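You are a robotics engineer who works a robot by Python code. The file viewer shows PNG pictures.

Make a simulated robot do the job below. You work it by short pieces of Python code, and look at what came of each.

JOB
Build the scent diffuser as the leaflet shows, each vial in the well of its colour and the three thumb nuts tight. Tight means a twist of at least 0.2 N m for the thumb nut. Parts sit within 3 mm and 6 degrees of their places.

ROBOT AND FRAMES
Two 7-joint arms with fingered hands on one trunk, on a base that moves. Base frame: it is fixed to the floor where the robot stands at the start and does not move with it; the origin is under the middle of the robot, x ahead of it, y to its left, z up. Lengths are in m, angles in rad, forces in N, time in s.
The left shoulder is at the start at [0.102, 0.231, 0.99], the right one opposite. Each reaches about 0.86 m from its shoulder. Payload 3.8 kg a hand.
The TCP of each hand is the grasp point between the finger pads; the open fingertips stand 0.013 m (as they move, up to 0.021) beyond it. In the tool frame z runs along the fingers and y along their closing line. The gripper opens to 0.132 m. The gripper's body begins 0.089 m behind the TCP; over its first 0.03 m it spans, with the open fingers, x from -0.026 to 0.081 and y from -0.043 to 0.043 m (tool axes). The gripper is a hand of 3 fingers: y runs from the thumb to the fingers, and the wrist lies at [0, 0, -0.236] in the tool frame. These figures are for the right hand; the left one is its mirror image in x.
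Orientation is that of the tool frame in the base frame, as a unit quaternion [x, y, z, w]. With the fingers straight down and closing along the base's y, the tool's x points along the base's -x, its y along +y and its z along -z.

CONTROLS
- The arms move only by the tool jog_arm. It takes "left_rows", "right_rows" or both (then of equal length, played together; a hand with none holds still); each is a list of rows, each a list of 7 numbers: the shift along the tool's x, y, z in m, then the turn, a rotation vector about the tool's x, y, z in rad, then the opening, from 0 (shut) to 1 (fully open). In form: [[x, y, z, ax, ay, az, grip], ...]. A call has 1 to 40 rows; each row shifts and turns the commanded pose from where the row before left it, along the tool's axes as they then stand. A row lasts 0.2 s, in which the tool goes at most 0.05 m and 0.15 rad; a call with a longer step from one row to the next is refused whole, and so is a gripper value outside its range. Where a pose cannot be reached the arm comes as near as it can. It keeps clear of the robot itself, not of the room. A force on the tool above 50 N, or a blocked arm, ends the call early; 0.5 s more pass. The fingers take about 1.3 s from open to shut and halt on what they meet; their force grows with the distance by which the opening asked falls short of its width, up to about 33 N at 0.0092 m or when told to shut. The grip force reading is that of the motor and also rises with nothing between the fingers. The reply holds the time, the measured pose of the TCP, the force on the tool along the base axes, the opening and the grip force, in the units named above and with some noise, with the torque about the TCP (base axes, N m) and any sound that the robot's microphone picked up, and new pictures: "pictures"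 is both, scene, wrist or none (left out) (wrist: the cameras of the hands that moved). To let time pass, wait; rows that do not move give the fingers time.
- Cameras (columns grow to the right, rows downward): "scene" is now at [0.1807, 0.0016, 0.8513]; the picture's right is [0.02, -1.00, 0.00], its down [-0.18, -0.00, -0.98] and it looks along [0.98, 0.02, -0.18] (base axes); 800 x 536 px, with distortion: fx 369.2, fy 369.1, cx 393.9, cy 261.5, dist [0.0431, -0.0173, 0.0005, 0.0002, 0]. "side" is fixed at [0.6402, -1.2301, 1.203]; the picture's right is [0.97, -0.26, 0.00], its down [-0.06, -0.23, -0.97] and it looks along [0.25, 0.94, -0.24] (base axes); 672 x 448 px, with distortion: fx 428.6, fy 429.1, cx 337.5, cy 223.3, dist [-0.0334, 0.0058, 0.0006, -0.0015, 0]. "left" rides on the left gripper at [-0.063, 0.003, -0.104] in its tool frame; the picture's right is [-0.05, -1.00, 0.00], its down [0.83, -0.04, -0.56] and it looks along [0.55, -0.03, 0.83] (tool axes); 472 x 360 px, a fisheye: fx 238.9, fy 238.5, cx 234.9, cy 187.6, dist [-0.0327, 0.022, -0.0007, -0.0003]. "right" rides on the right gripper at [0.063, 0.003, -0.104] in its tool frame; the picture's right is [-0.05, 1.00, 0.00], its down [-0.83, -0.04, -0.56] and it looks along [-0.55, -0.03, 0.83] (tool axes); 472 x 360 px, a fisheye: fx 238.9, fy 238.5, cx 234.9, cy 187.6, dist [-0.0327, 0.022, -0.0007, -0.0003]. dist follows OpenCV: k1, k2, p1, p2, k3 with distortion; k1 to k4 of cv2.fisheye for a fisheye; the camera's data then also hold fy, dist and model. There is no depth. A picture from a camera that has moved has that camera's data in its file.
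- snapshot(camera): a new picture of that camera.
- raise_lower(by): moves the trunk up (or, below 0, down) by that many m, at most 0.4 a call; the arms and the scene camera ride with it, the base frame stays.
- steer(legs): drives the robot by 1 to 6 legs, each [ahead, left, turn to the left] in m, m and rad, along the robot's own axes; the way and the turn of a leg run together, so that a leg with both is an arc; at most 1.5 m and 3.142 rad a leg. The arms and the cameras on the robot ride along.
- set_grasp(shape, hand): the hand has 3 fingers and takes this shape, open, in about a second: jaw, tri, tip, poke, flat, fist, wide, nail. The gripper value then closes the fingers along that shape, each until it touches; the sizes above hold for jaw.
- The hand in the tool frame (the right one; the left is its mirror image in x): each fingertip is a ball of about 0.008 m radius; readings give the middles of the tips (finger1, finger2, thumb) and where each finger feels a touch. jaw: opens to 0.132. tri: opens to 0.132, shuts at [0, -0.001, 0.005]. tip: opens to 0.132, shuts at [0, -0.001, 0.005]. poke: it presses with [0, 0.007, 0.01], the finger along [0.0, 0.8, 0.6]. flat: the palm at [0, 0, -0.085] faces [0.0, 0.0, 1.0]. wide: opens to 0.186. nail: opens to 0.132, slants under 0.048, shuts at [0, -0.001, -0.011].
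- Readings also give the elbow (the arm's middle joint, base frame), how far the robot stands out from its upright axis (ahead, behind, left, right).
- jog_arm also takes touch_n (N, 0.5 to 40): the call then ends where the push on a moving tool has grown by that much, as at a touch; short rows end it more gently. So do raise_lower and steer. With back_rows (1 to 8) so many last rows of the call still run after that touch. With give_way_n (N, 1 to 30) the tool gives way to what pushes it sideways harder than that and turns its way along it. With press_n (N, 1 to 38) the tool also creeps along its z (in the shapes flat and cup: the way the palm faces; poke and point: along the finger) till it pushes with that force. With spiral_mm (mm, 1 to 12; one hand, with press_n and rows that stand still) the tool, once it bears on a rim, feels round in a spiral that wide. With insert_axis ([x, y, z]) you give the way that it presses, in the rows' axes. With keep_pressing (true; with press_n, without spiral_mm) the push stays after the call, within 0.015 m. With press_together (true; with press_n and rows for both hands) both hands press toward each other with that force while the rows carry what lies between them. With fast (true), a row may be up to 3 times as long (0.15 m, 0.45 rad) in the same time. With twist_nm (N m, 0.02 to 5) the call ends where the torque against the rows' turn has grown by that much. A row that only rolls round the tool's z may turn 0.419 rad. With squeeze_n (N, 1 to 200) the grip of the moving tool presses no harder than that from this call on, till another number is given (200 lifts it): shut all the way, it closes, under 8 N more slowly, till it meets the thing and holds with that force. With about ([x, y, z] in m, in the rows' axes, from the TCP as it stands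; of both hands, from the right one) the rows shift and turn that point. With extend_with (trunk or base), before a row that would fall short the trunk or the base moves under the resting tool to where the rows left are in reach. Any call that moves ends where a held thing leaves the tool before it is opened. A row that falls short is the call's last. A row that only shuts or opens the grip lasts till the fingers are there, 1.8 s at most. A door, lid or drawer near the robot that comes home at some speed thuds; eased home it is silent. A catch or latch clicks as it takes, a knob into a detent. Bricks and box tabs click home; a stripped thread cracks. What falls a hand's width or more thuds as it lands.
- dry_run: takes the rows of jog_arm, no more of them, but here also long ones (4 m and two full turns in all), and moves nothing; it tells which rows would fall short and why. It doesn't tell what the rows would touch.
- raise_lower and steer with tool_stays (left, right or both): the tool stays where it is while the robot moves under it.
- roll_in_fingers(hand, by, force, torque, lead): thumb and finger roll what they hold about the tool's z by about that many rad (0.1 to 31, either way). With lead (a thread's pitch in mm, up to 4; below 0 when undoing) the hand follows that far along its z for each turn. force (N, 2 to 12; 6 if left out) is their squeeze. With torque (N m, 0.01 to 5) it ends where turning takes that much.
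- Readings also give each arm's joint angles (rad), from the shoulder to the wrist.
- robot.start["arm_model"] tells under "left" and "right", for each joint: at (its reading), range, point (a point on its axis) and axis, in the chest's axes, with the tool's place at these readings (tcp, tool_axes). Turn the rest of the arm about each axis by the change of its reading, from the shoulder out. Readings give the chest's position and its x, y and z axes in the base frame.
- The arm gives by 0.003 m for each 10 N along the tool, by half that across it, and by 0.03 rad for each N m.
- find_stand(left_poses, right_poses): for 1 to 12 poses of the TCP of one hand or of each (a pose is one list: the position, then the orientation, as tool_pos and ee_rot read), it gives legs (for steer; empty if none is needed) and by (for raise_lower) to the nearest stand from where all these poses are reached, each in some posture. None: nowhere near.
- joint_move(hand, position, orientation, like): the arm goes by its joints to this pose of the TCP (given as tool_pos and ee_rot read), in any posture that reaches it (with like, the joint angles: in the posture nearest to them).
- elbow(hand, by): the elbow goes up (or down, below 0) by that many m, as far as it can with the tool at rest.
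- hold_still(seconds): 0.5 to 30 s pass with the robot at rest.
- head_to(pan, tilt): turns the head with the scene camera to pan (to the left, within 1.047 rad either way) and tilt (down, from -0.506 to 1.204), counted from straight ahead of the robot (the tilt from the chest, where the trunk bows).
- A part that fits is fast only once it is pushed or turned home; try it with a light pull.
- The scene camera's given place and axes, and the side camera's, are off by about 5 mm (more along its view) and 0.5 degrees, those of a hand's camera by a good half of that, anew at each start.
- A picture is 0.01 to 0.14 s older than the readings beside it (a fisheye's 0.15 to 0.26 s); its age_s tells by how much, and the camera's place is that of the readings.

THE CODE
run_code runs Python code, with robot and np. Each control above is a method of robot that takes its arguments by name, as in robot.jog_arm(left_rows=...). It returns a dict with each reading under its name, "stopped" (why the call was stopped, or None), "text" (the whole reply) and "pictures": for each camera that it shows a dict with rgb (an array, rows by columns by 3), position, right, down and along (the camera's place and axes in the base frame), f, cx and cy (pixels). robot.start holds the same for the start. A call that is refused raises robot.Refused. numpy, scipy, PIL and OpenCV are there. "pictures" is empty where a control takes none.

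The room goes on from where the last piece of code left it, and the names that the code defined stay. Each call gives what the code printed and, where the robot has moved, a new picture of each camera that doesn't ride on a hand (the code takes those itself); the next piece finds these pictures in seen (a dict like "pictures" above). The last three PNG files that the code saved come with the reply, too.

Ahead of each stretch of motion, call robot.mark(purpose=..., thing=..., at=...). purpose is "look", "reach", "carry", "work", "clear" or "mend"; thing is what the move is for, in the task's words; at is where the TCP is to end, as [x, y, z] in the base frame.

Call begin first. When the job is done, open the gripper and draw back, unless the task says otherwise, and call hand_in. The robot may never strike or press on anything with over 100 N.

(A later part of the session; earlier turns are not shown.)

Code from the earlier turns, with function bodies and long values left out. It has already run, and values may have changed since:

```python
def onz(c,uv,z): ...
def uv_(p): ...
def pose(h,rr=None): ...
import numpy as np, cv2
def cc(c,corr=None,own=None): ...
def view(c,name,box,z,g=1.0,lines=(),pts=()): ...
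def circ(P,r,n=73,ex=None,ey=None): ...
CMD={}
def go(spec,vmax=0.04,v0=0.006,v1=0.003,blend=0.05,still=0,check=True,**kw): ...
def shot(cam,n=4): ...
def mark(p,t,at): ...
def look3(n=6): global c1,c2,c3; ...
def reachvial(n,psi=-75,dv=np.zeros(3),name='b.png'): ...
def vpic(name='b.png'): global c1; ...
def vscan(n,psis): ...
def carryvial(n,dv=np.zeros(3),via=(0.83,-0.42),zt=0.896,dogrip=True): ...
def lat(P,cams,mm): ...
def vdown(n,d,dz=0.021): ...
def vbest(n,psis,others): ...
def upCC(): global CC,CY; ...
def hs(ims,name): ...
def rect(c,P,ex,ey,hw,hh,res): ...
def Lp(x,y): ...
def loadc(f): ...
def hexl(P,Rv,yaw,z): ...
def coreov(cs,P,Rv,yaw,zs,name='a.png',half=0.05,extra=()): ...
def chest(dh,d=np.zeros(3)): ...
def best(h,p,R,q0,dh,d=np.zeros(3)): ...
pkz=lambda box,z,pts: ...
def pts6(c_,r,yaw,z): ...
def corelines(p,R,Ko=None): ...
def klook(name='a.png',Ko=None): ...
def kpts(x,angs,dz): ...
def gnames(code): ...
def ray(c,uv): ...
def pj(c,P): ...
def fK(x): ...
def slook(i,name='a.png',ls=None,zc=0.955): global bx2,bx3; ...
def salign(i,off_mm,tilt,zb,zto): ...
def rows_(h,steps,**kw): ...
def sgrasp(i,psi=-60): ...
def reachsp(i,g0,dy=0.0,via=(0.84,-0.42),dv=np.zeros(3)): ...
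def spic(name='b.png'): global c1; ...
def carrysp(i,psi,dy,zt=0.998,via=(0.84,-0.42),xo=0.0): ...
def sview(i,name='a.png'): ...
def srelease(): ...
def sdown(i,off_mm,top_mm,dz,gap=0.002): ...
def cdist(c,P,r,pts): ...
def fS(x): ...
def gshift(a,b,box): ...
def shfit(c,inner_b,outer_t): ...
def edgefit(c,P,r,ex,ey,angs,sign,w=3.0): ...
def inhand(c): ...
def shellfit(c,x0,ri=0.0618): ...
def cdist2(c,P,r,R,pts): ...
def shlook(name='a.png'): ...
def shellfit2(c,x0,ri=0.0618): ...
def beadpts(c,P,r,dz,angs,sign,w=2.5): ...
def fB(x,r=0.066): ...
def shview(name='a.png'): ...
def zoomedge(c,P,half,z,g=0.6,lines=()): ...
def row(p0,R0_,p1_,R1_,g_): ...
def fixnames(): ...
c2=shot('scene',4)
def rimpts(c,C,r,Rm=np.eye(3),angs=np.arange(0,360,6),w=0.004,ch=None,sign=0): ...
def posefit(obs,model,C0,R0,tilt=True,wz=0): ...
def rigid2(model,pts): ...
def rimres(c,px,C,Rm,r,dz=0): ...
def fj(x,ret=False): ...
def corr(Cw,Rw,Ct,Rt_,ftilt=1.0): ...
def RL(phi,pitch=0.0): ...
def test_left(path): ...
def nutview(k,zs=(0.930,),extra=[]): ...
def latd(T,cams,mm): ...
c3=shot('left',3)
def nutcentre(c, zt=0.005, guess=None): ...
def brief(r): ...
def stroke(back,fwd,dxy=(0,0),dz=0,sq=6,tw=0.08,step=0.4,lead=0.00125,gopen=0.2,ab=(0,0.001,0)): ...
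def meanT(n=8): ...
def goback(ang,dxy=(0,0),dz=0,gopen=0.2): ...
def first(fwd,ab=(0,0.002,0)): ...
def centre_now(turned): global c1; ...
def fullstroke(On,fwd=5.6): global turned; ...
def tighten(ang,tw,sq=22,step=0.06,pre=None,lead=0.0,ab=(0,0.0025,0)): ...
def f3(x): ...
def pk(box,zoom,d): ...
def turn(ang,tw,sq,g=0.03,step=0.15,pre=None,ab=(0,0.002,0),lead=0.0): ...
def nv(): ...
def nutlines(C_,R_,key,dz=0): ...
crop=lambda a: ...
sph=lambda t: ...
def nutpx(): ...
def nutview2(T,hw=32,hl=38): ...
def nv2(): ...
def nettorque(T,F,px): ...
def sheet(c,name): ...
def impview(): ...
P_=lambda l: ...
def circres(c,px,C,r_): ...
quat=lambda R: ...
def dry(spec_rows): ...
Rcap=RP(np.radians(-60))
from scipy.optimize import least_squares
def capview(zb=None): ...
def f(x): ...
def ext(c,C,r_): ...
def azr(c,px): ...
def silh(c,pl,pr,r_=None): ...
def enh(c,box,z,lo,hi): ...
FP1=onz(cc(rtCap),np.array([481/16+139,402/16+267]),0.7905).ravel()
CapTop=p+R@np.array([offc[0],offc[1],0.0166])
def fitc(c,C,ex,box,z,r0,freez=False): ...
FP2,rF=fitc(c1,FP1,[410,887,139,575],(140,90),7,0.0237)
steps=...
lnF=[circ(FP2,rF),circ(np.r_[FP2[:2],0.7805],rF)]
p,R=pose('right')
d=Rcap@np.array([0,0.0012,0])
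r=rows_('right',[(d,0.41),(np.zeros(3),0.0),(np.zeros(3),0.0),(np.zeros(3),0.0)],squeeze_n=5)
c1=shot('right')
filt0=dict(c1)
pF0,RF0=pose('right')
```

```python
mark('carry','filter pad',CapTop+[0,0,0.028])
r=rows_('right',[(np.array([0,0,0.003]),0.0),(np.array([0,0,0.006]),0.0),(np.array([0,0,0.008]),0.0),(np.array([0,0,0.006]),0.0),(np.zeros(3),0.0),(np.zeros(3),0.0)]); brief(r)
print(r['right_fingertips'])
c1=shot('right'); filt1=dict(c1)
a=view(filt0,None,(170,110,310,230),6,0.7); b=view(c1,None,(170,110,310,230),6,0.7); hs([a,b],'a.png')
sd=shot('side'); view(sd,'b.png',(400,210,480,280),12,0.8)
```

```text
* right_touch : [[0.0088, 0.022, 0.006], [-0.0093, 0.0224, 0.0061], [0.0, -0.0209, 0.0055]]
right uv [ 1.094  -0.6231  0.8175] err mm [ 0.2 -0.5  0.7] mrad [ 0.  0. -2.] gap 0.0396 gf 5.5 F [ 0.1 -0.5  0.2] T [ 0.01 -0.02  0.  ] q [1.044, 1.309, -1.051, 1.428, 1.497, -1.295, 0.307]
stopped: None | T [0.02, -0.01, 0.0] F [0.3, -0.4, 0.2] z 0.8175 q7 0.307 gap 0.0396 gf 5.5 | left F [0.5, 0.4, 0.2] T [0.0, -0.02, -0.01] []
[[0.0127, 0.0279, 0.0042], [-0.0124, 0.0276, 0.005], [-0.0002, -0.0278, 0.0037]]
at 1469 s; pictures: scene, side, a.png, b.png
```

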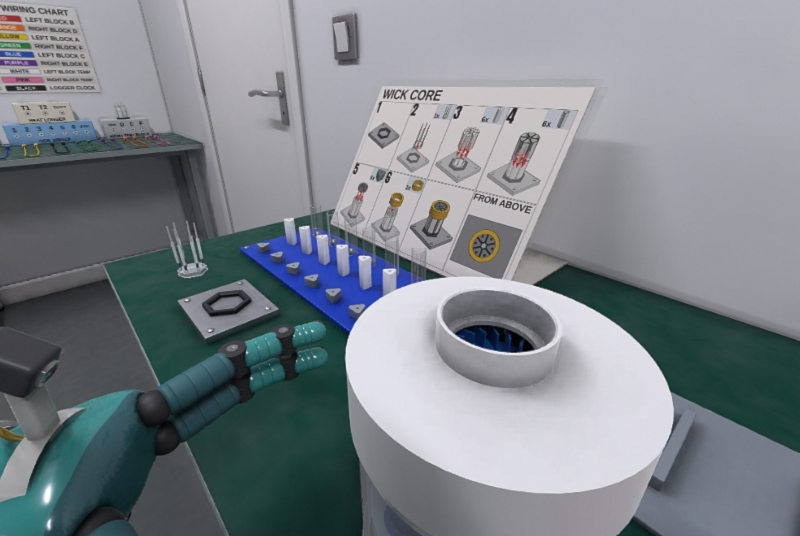

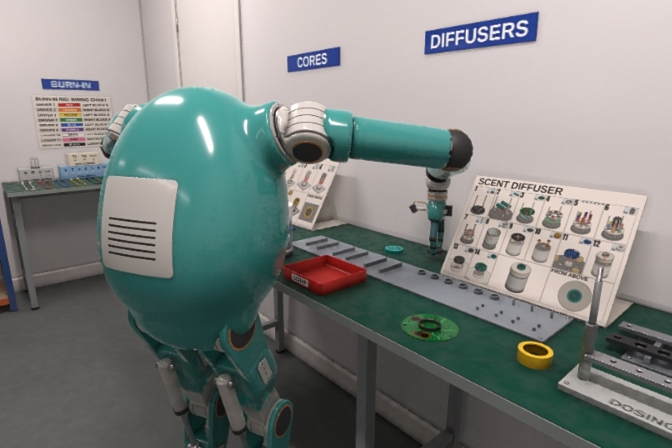

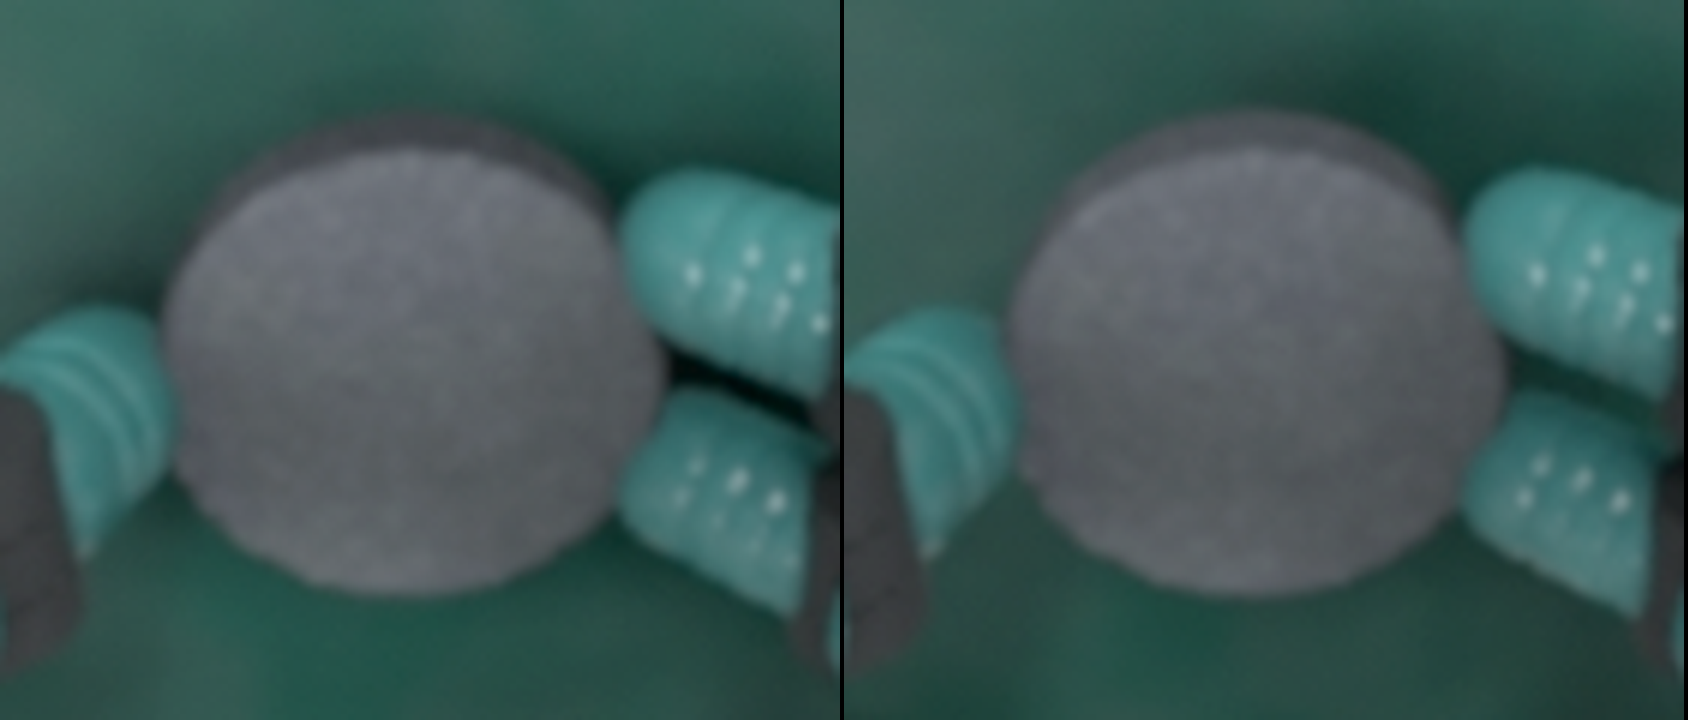

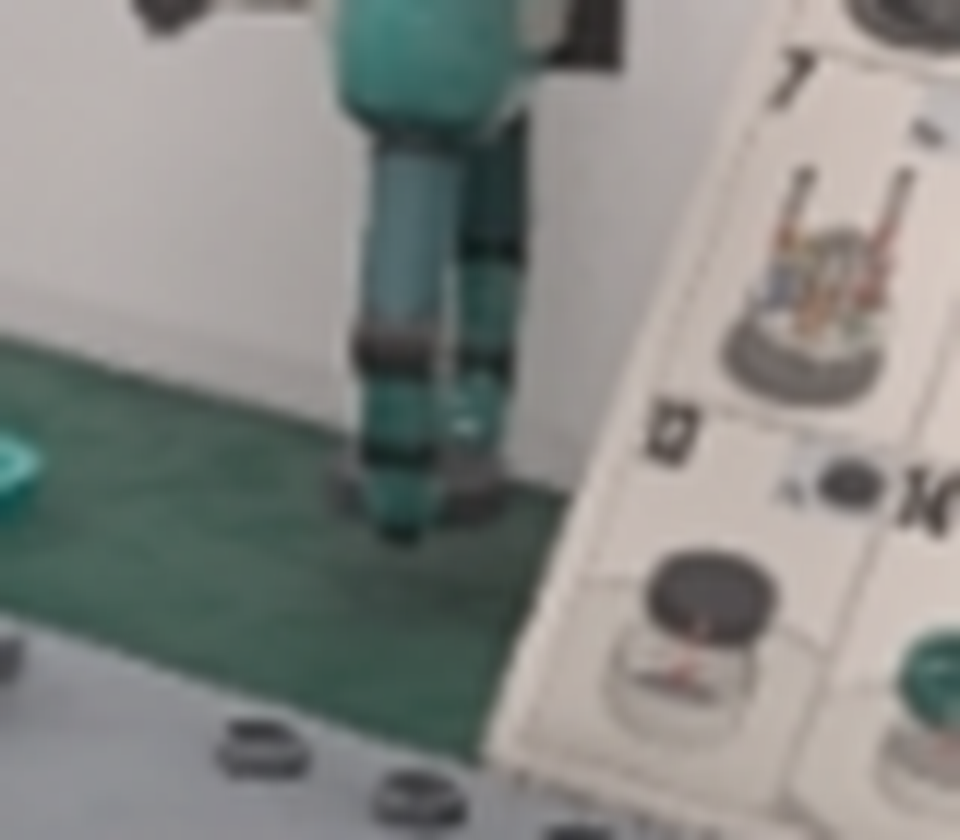

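```python
p,R=pose('right')
def fit_in_tool(c,p,R,ex,box,z,r_,z0):
    def f(x):
        C=p+R@np.array(x)*1e-3
        Q=pj(c,circ(C,r_,721))
        return np.array([Q[:,0].min(),Q[:,0].max(),Q[:,1].min(),Q[:,1].max()])-(np.array(ex)/z+[box[0],box[0],box[1],box[1]]-0.5+0.5/z)
    s=least_squares(f,[0,0,z0*1e3]); print('in tool',s.x.round(2),s.fun.round(2)); return s.x*1e-3
offF=fit_in_tool(c1,p,R,[1008-844,1507-844,150,598],(170,110),6,rF,0.006)
p0,R0=CMD['right']
Chim=np.array([CapTop[0],CapTop[1],0.957])
tgt=Chim-RF0@offF; tgt[2]=0.983
print(uv_(tgt))
w1=p0+[0,0,0.02]
w2=p0+0.25*(tgt-p0); w2[2]=0.93
w3=p0+0.7*(tgt-p0); w3[2]=1.0
w4=tgt+[0,0,0.014]
r=go({'right':[(w1,R0,0.0),(w2,R0,0.0),(w3,R0,0.0),(w4,R0,0.0),(tgt,R0,0.0)]},vmax=0.03,v0=0.005,v1=0.003,still=2); brief(r)
def chimview():
    look3()
    ln=[np.array([[Chim[0],Chim[1],0.945],[Chim[0],Chim[1],0.99]])]
    view(c2,'a.png',(410,240,590,400),8,0.9,lines=ln); view(c3,'b.png',(195,0,305,55),13,0.9,lines=ln)
    view(c1,'c.png',(140,90,340,250),7,0.8,lines=ln)
chimview()
```

```text
in tool [-3.01  3.03  6.15] [-0.75  0.75  0.8  -0.95]
[ 0.7345 -0.2634  0.983 ]
  * right_touch : [[0.01, 0.022, 0.0059], [-0.0089, 0.0222, 0.0058], [0.0007, -0.0202, 0.0049]]
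right uv [ 0.7332 -0.2664  0.9843] err mm [-1.4 -3.   1.3] mrad [ 4.  4. -4.] gap 0.0396 gf 5.2 F [-0.6 -0.1 -1.2] T [-0.02  0.02 -0.04] q [1.677, 0.489, -1.115, 1.93, 1.574, -1.726, 1.735]
stopped: None | T [-0.03, 0.01, -0.04] F [-0.5, -0.3, -1.2] z 0.9843 q7 1.735 gap 0.0396 gf 5.2 | left F [-0.5, -0.6, -0.2] T [0.0, -0.03, 0.0] []
at 1474 s; pictures: scene, side, a.png, b.png, c.png
```

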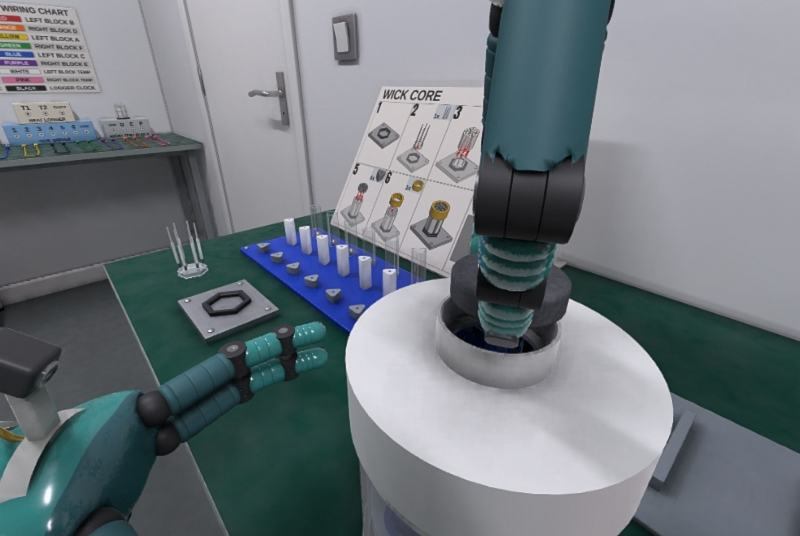

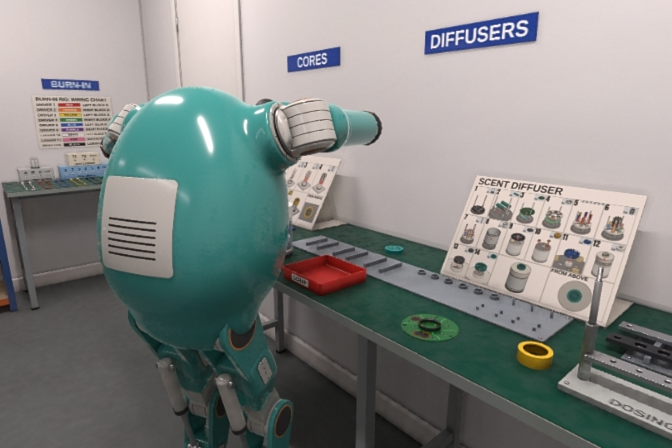

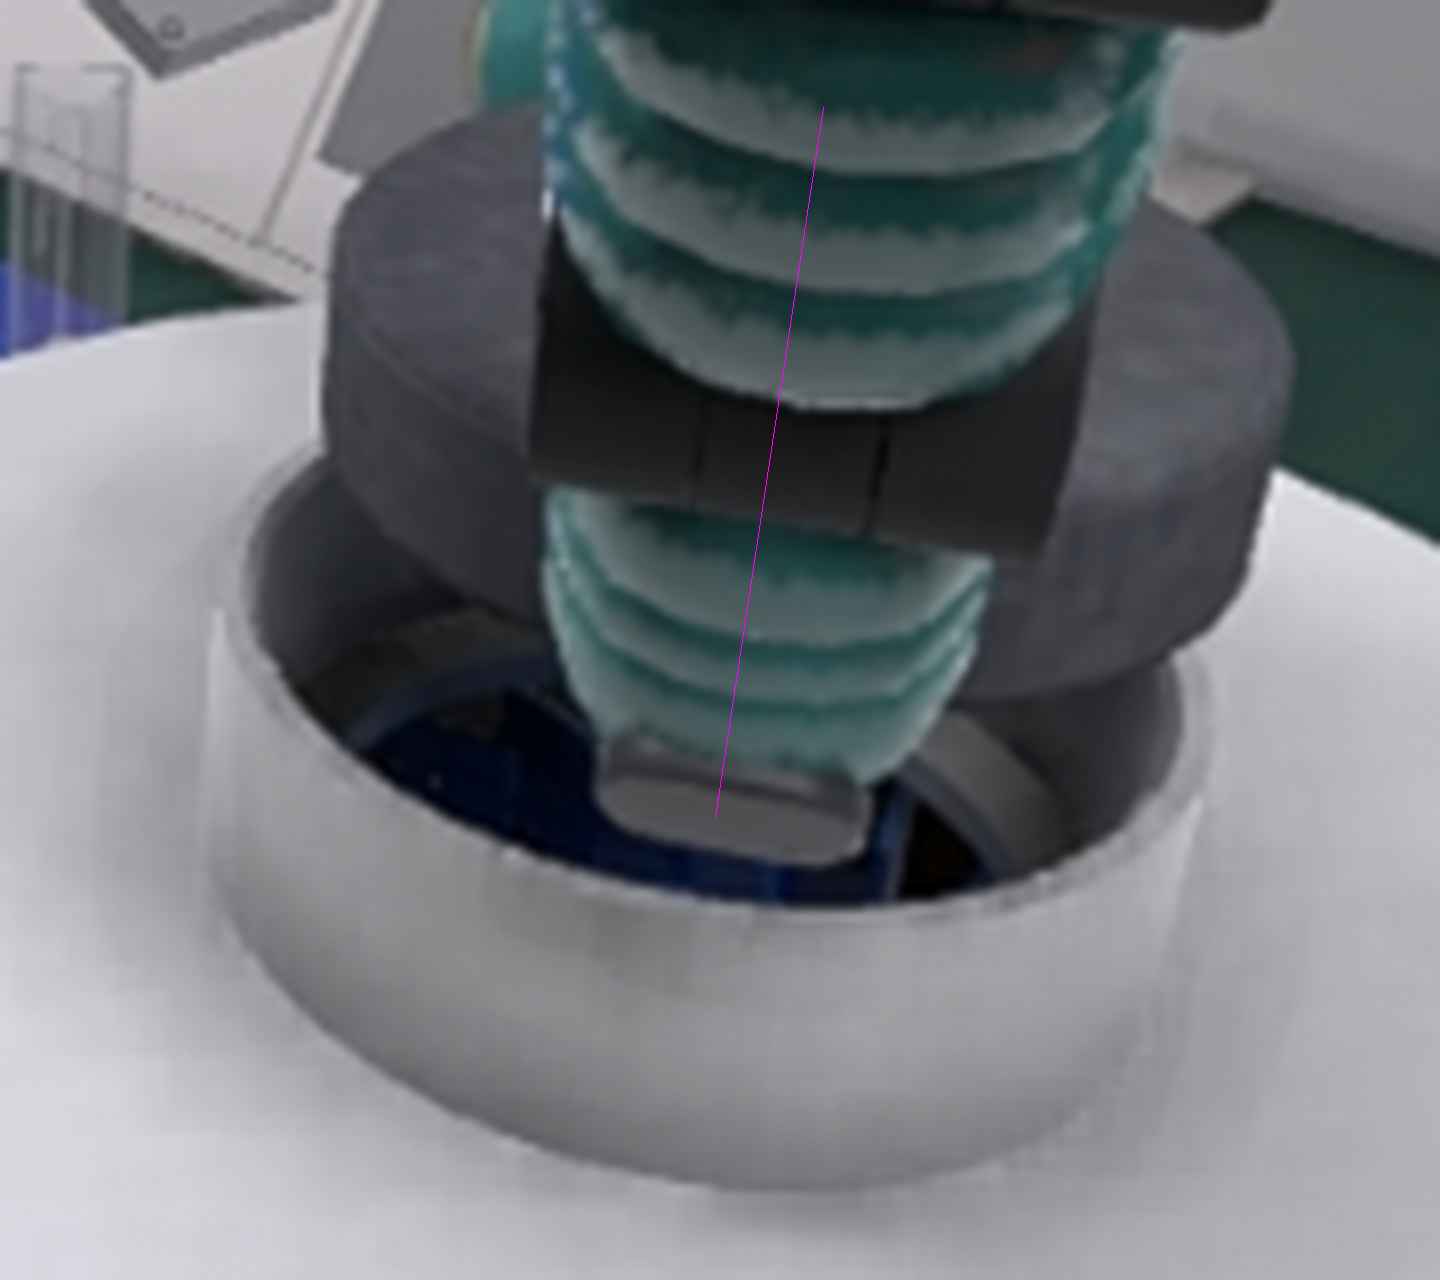

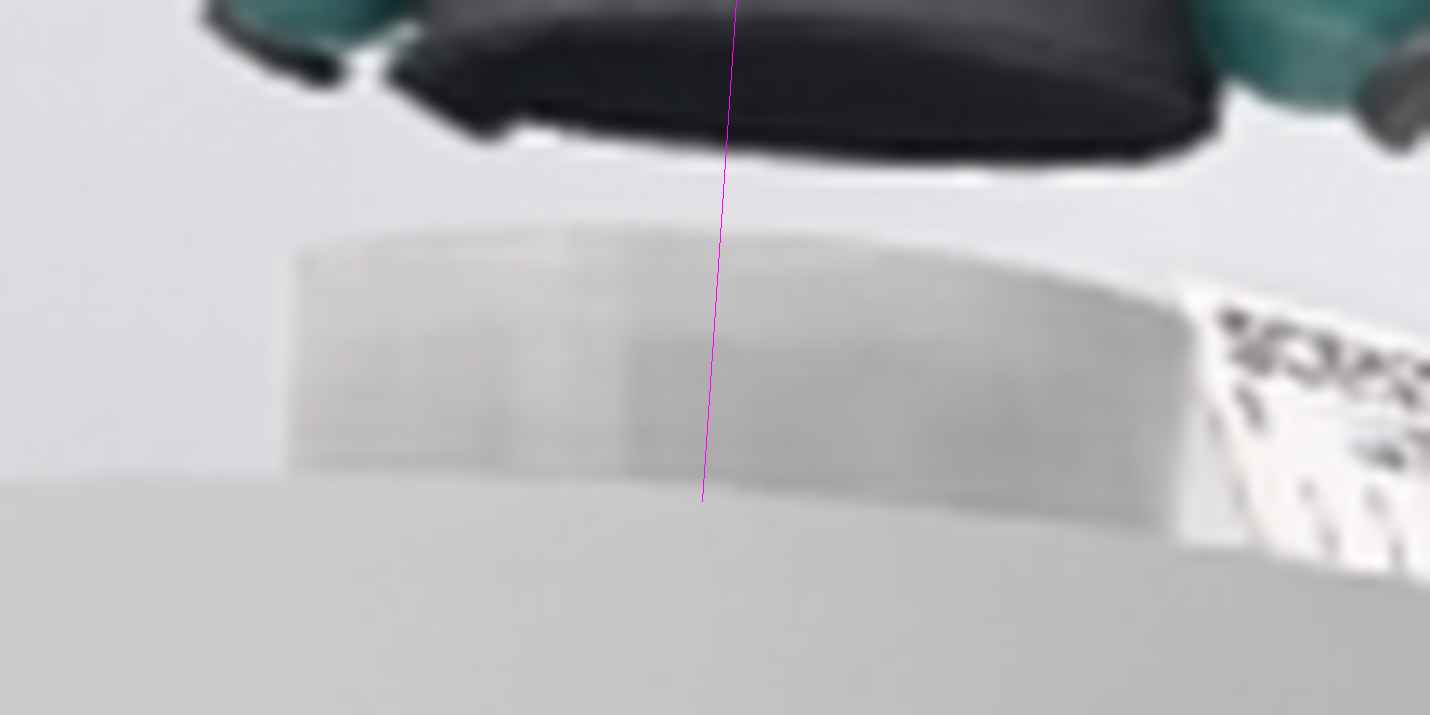

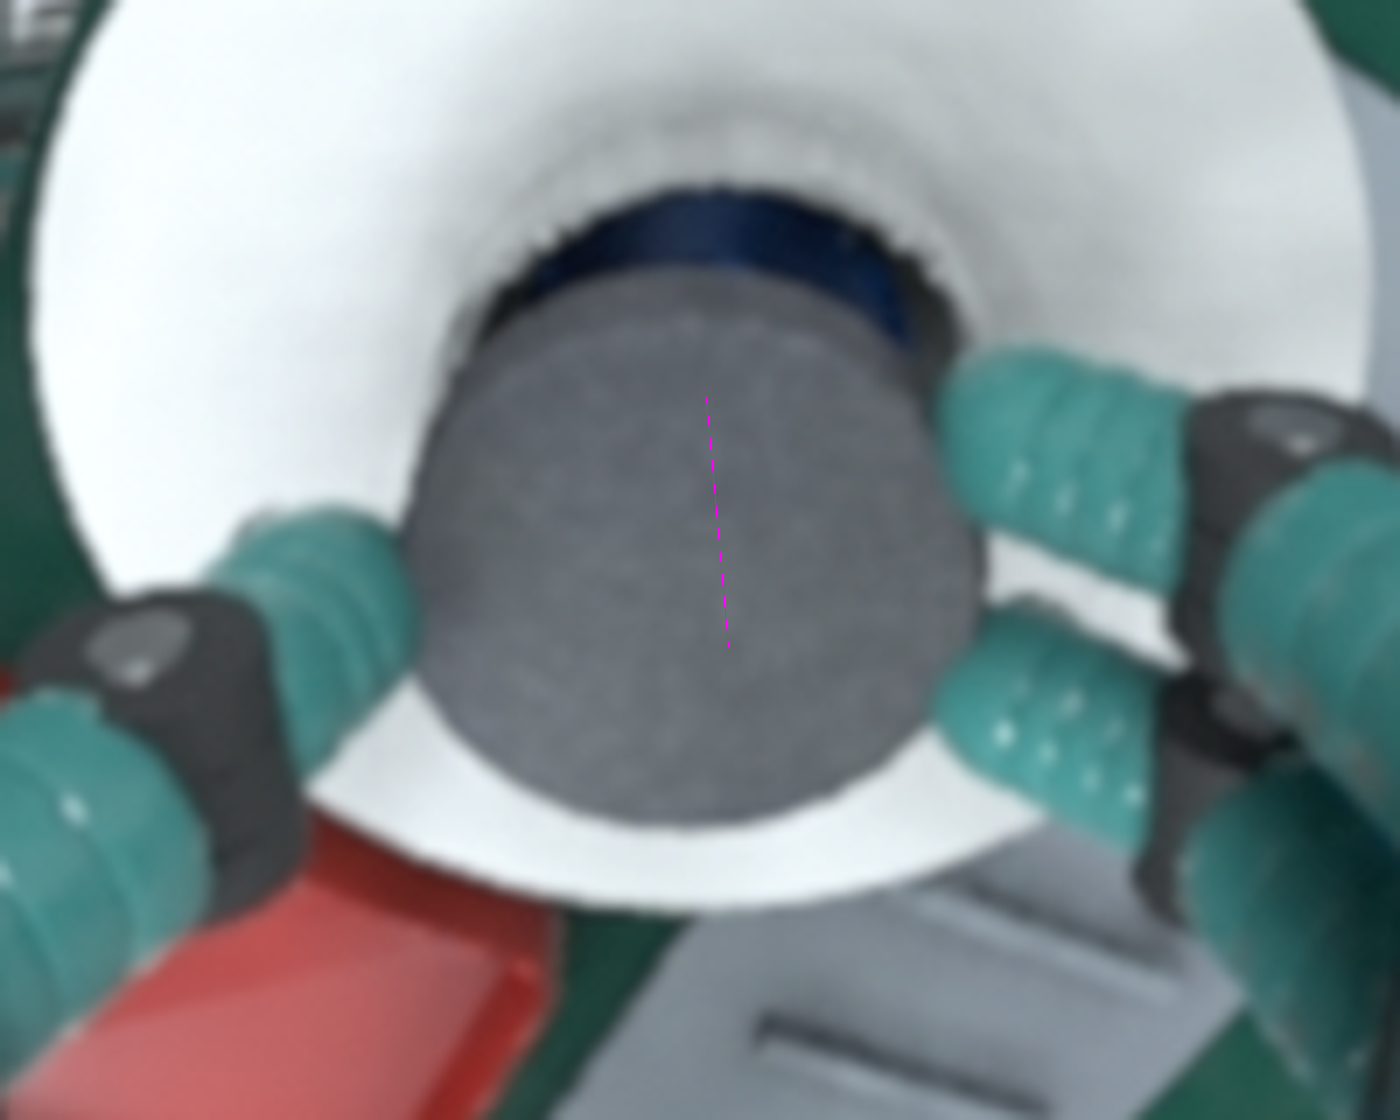

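```python
def zp(box,z,q): return np.array(q)/z+np.array(box[:2])-0.5+0.5/z
def azc(c,px):
    r0=onz(cc(c),np.array(px,float),c['position'][2]+1.0).ravel()-np.array(c['position'])
    r1=onz(cc(c),np.array(px,float),c['position'][2]-1.0).ravel()-np.array(c['position'])
    v=r0 if r0@np.array(c['along'])>0 else r1
    return np.arctan2(v[1],v[0])
def offs(c,box,z,pl,pr,T):
    a,b=azc(c,zp(box,z,pl)),azc(c,zp(box,z,pr)); dd=(T-np.array(c['position']))[:2]; D_=np.linalg.norm(dd); a0=np.arctan2(dd[1],dd[0])
    return -((a+b)/2-a0)*D_*1e3, np.sin((a-b)/2)*D_*1e3
BS=(410,240,590,400); BL=(195,0,305,55)
for nm,pl,pr in (('inner',(243,570),(1184,735)),('outer',(210,640),(1200,810)),('pad',(323,400),(1262,540)),('padtop',(331,260),(1293,390))):
    print('scene',nm,np.round(offs(c2,BS,8,pl,pr,Chim),2))
for nm,pl,pr in (('outer',(295,270),(1196,335)),('pad',(415,25),(1223,100))):
    print('left',nm,np.round(offs(c3,BL,13,pl,pr,Chim),2))
```

```text
scene inner [-1.84 24.56]
scene outer [-1.91 26.1 ]
scene pad [ 0.76 23.4 ]
scene padtop [ 0.6  23.36]
left outer [ 1.94 26.52]
left pad [ 5.26 23.66]
at 1474 s; pictures: none, as the robot has not moved
```

```python
d=latd(Chim,[c2,c3],[-2.6,-3.3]); print(d)
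steps=[(d/2+np.array([0,0,-0.0025]),0.0)]*2+[(np.array([0,0,-0.0017]),0.0)]*2+[(np.zeros(3),0.0)]*2
r=rows_('right',steps,touch_n=2.0); brief(r)
chimview()
```

```text
[-0.0007  0.0035  0.    ]
  * right_touch : [[0.0097, 0.0221, 0.0057], [-0.0092, 0.0222, 0.0062], [0.0002, -0.0206, 0.0052]]
right uv [ 0.7347 -0.2607  0.9778] err mm [-0.7 -0.8  3.2] mrad [ 4.  4. -2.] gap 0.0396 gf 5.3 F [-0.   0.2  0.6] T [ 0.   -0.01 -0.02] q [1.67, 0.475, -1.129, 1.911, 1.557, -1.716, 1.724]
stopped: None | T [0.01, -0.01, -0.02] F [-0.1, 0.2, 0.6] z 0.9778 q7 1.724 gap 0.0396 gf 5.3 | left F [0.4, -0.2, -0.1] T [0.01, 0.01, -0.01] []
at 1475 s; pictures: scene, side, a.png, b.png, c.png
```

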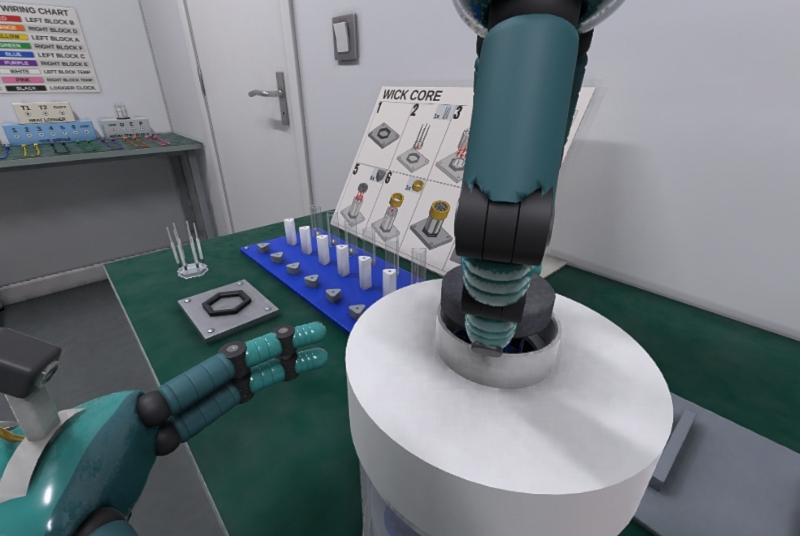

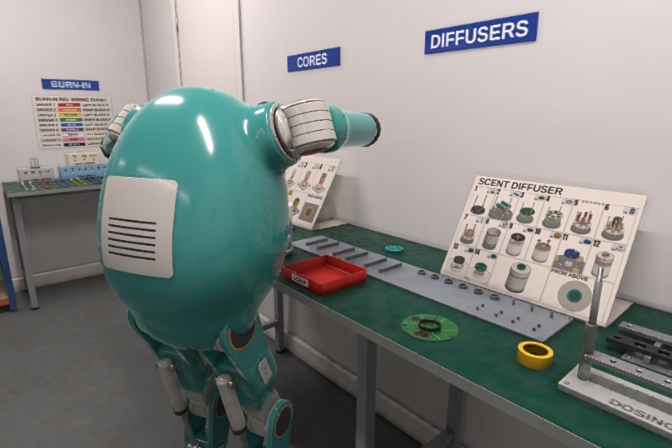

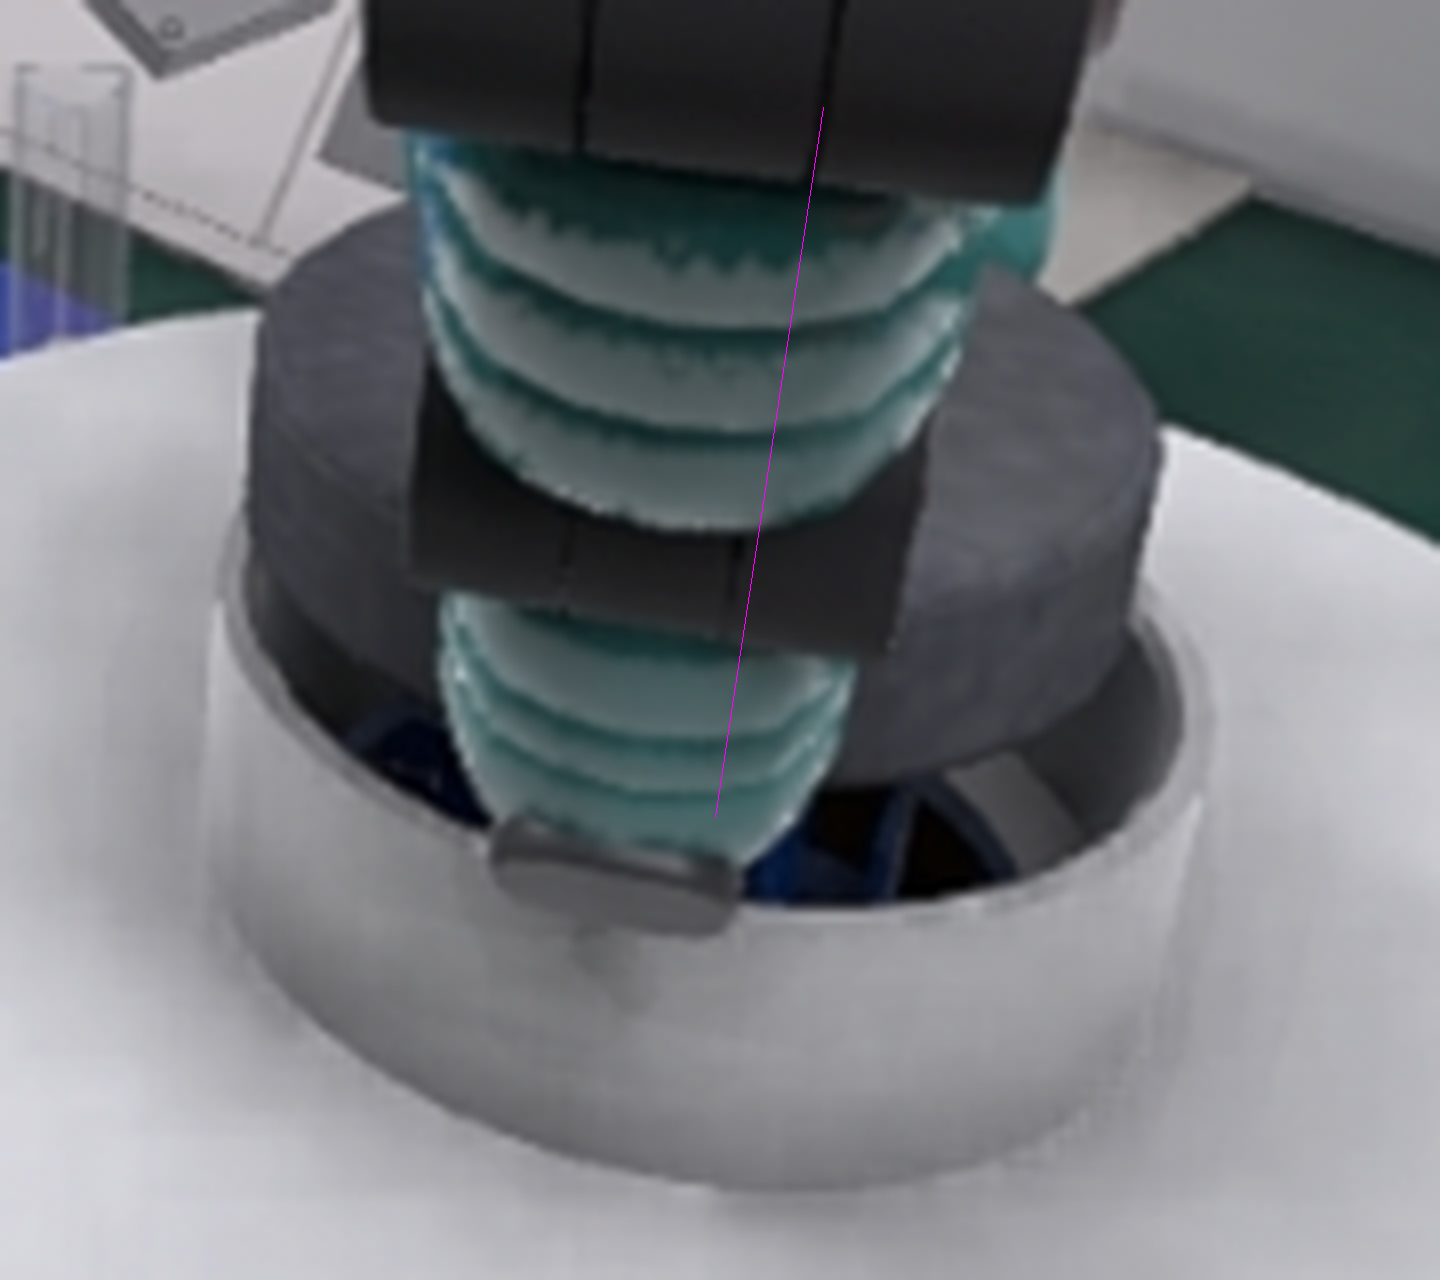

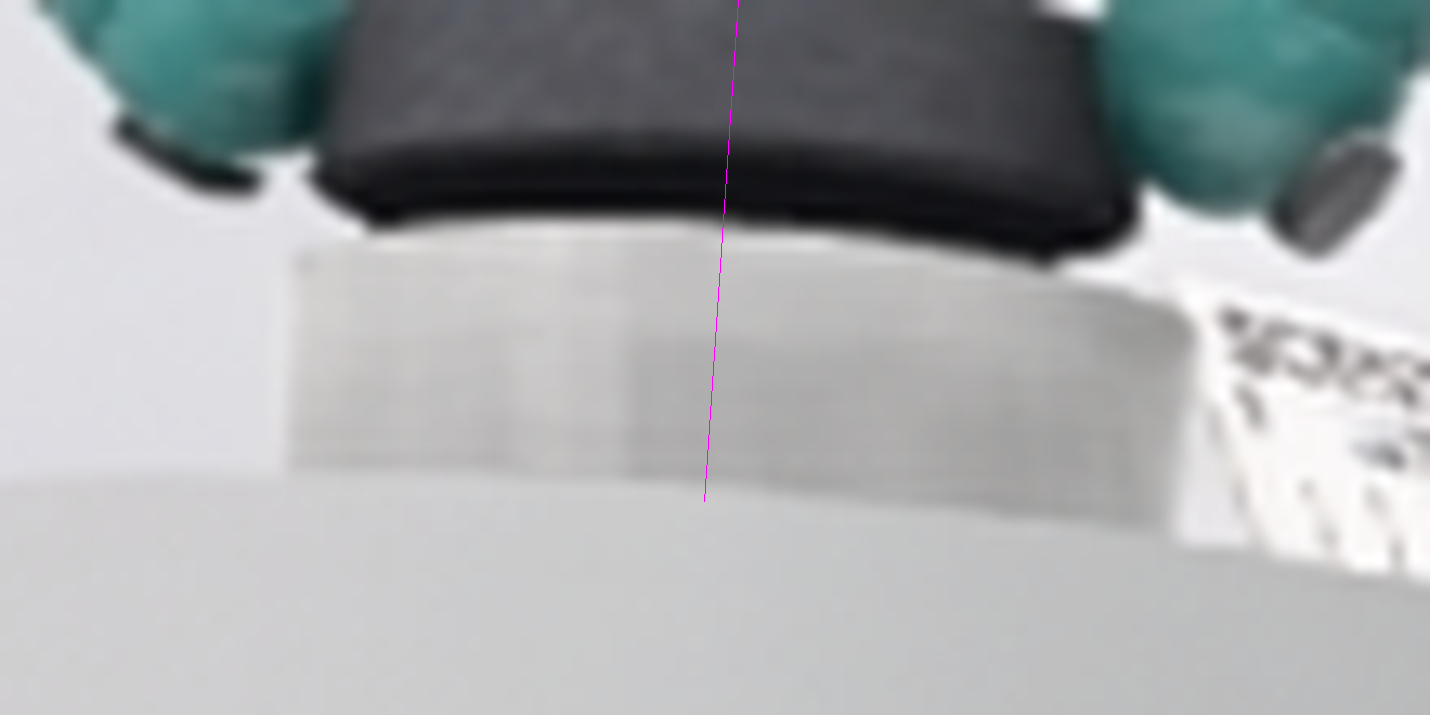

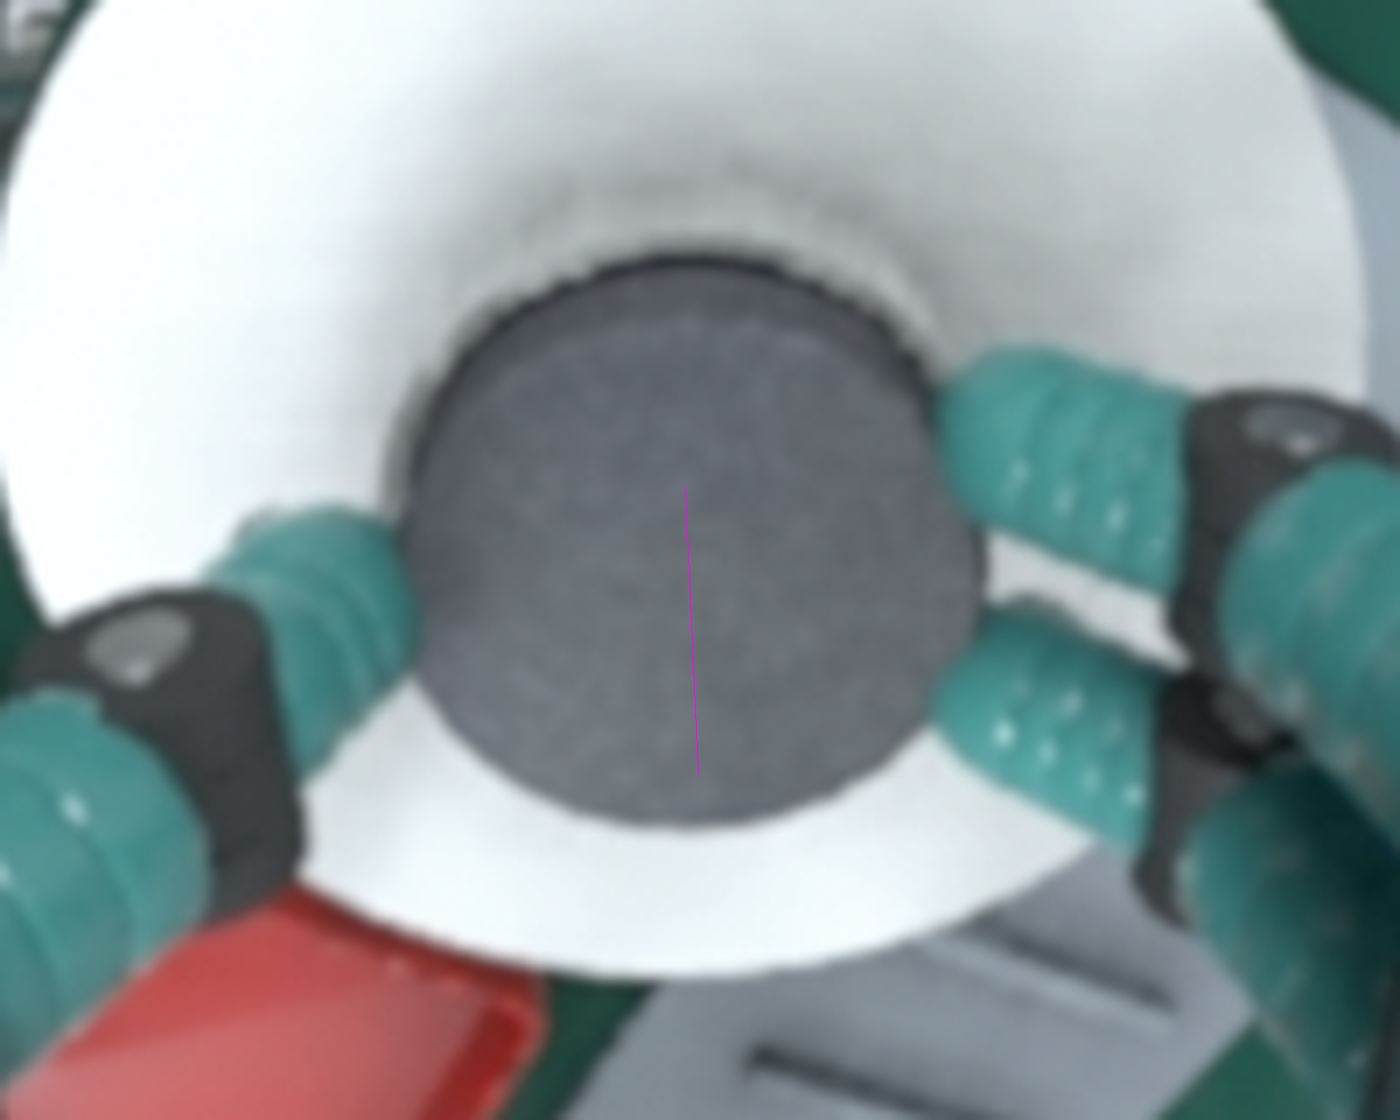

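```python
for nm,pl,pr in (('inner',(243,570),(1184,735)),('pad',(246,500),(1135,600)),('padtop',(254,360),(1160,470))):
    print('scene',nm,np.round(offs(c2,BS,8,pl,pr,Chim),2))
for nm,pl,pr in (('outer',(295,270),(1196,335)),('pad',(337,135),(1142,200))):
    print('left',nm,np.round(offs(c3,BL,13,pl,pr,Chim),2))
```

```text
scene inner [-1.83 24.56]
scene pad [-3.64 22.85]
scene padtop [-3.73 22.79]
left outer [ 1.82 26.52]
left pad [ 0.92 23.62]
at 1475 s; pictures: none, as the robot has not moved
```

```python
d=latd(Chim,[c2,c3],[1.8,0.9]); print(d)
steps=[(d/2+np.array([0,0,-0.0016]),0.0)]*2+[(np.zeros(3),0.0)]*2
r=rows_('right',steps,touch_n=2.0); brief(r)
chimview()
```

```text
[ 0.0013 -0.0012  0.    ]
  * right_touch : [[0.0092, 0.0209, 0.0061], [-0.0092, 0.0218, 0.0061], [0.0, -0.0202, 0.0041]]
right uv [ 0.7363 -0.2643  0.9723] err mm [ 0.1 -2.7  0.9] mrad [ 4.  4. -2.] gap 0.0396 gf 5.6 F [-0.6  0.2 -0.7] T [ 0.01 -0.   -0.02] q [1.66, 0.48, -1.134, 1.918, 1.548, -1.712, 1.723]
stopped: None | T [0.01, 0.0, -0.02] F [-0.6, -0.1, -0.7] z 0.9723 q7 1.723 gap 0.0396 gf 5.6 | left F [0.1, 0.0, 0.1] T [0.01, -0.01, 0.02] []
at 1476 s; pictures: scene, side, a.png, b.png, c.png
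```

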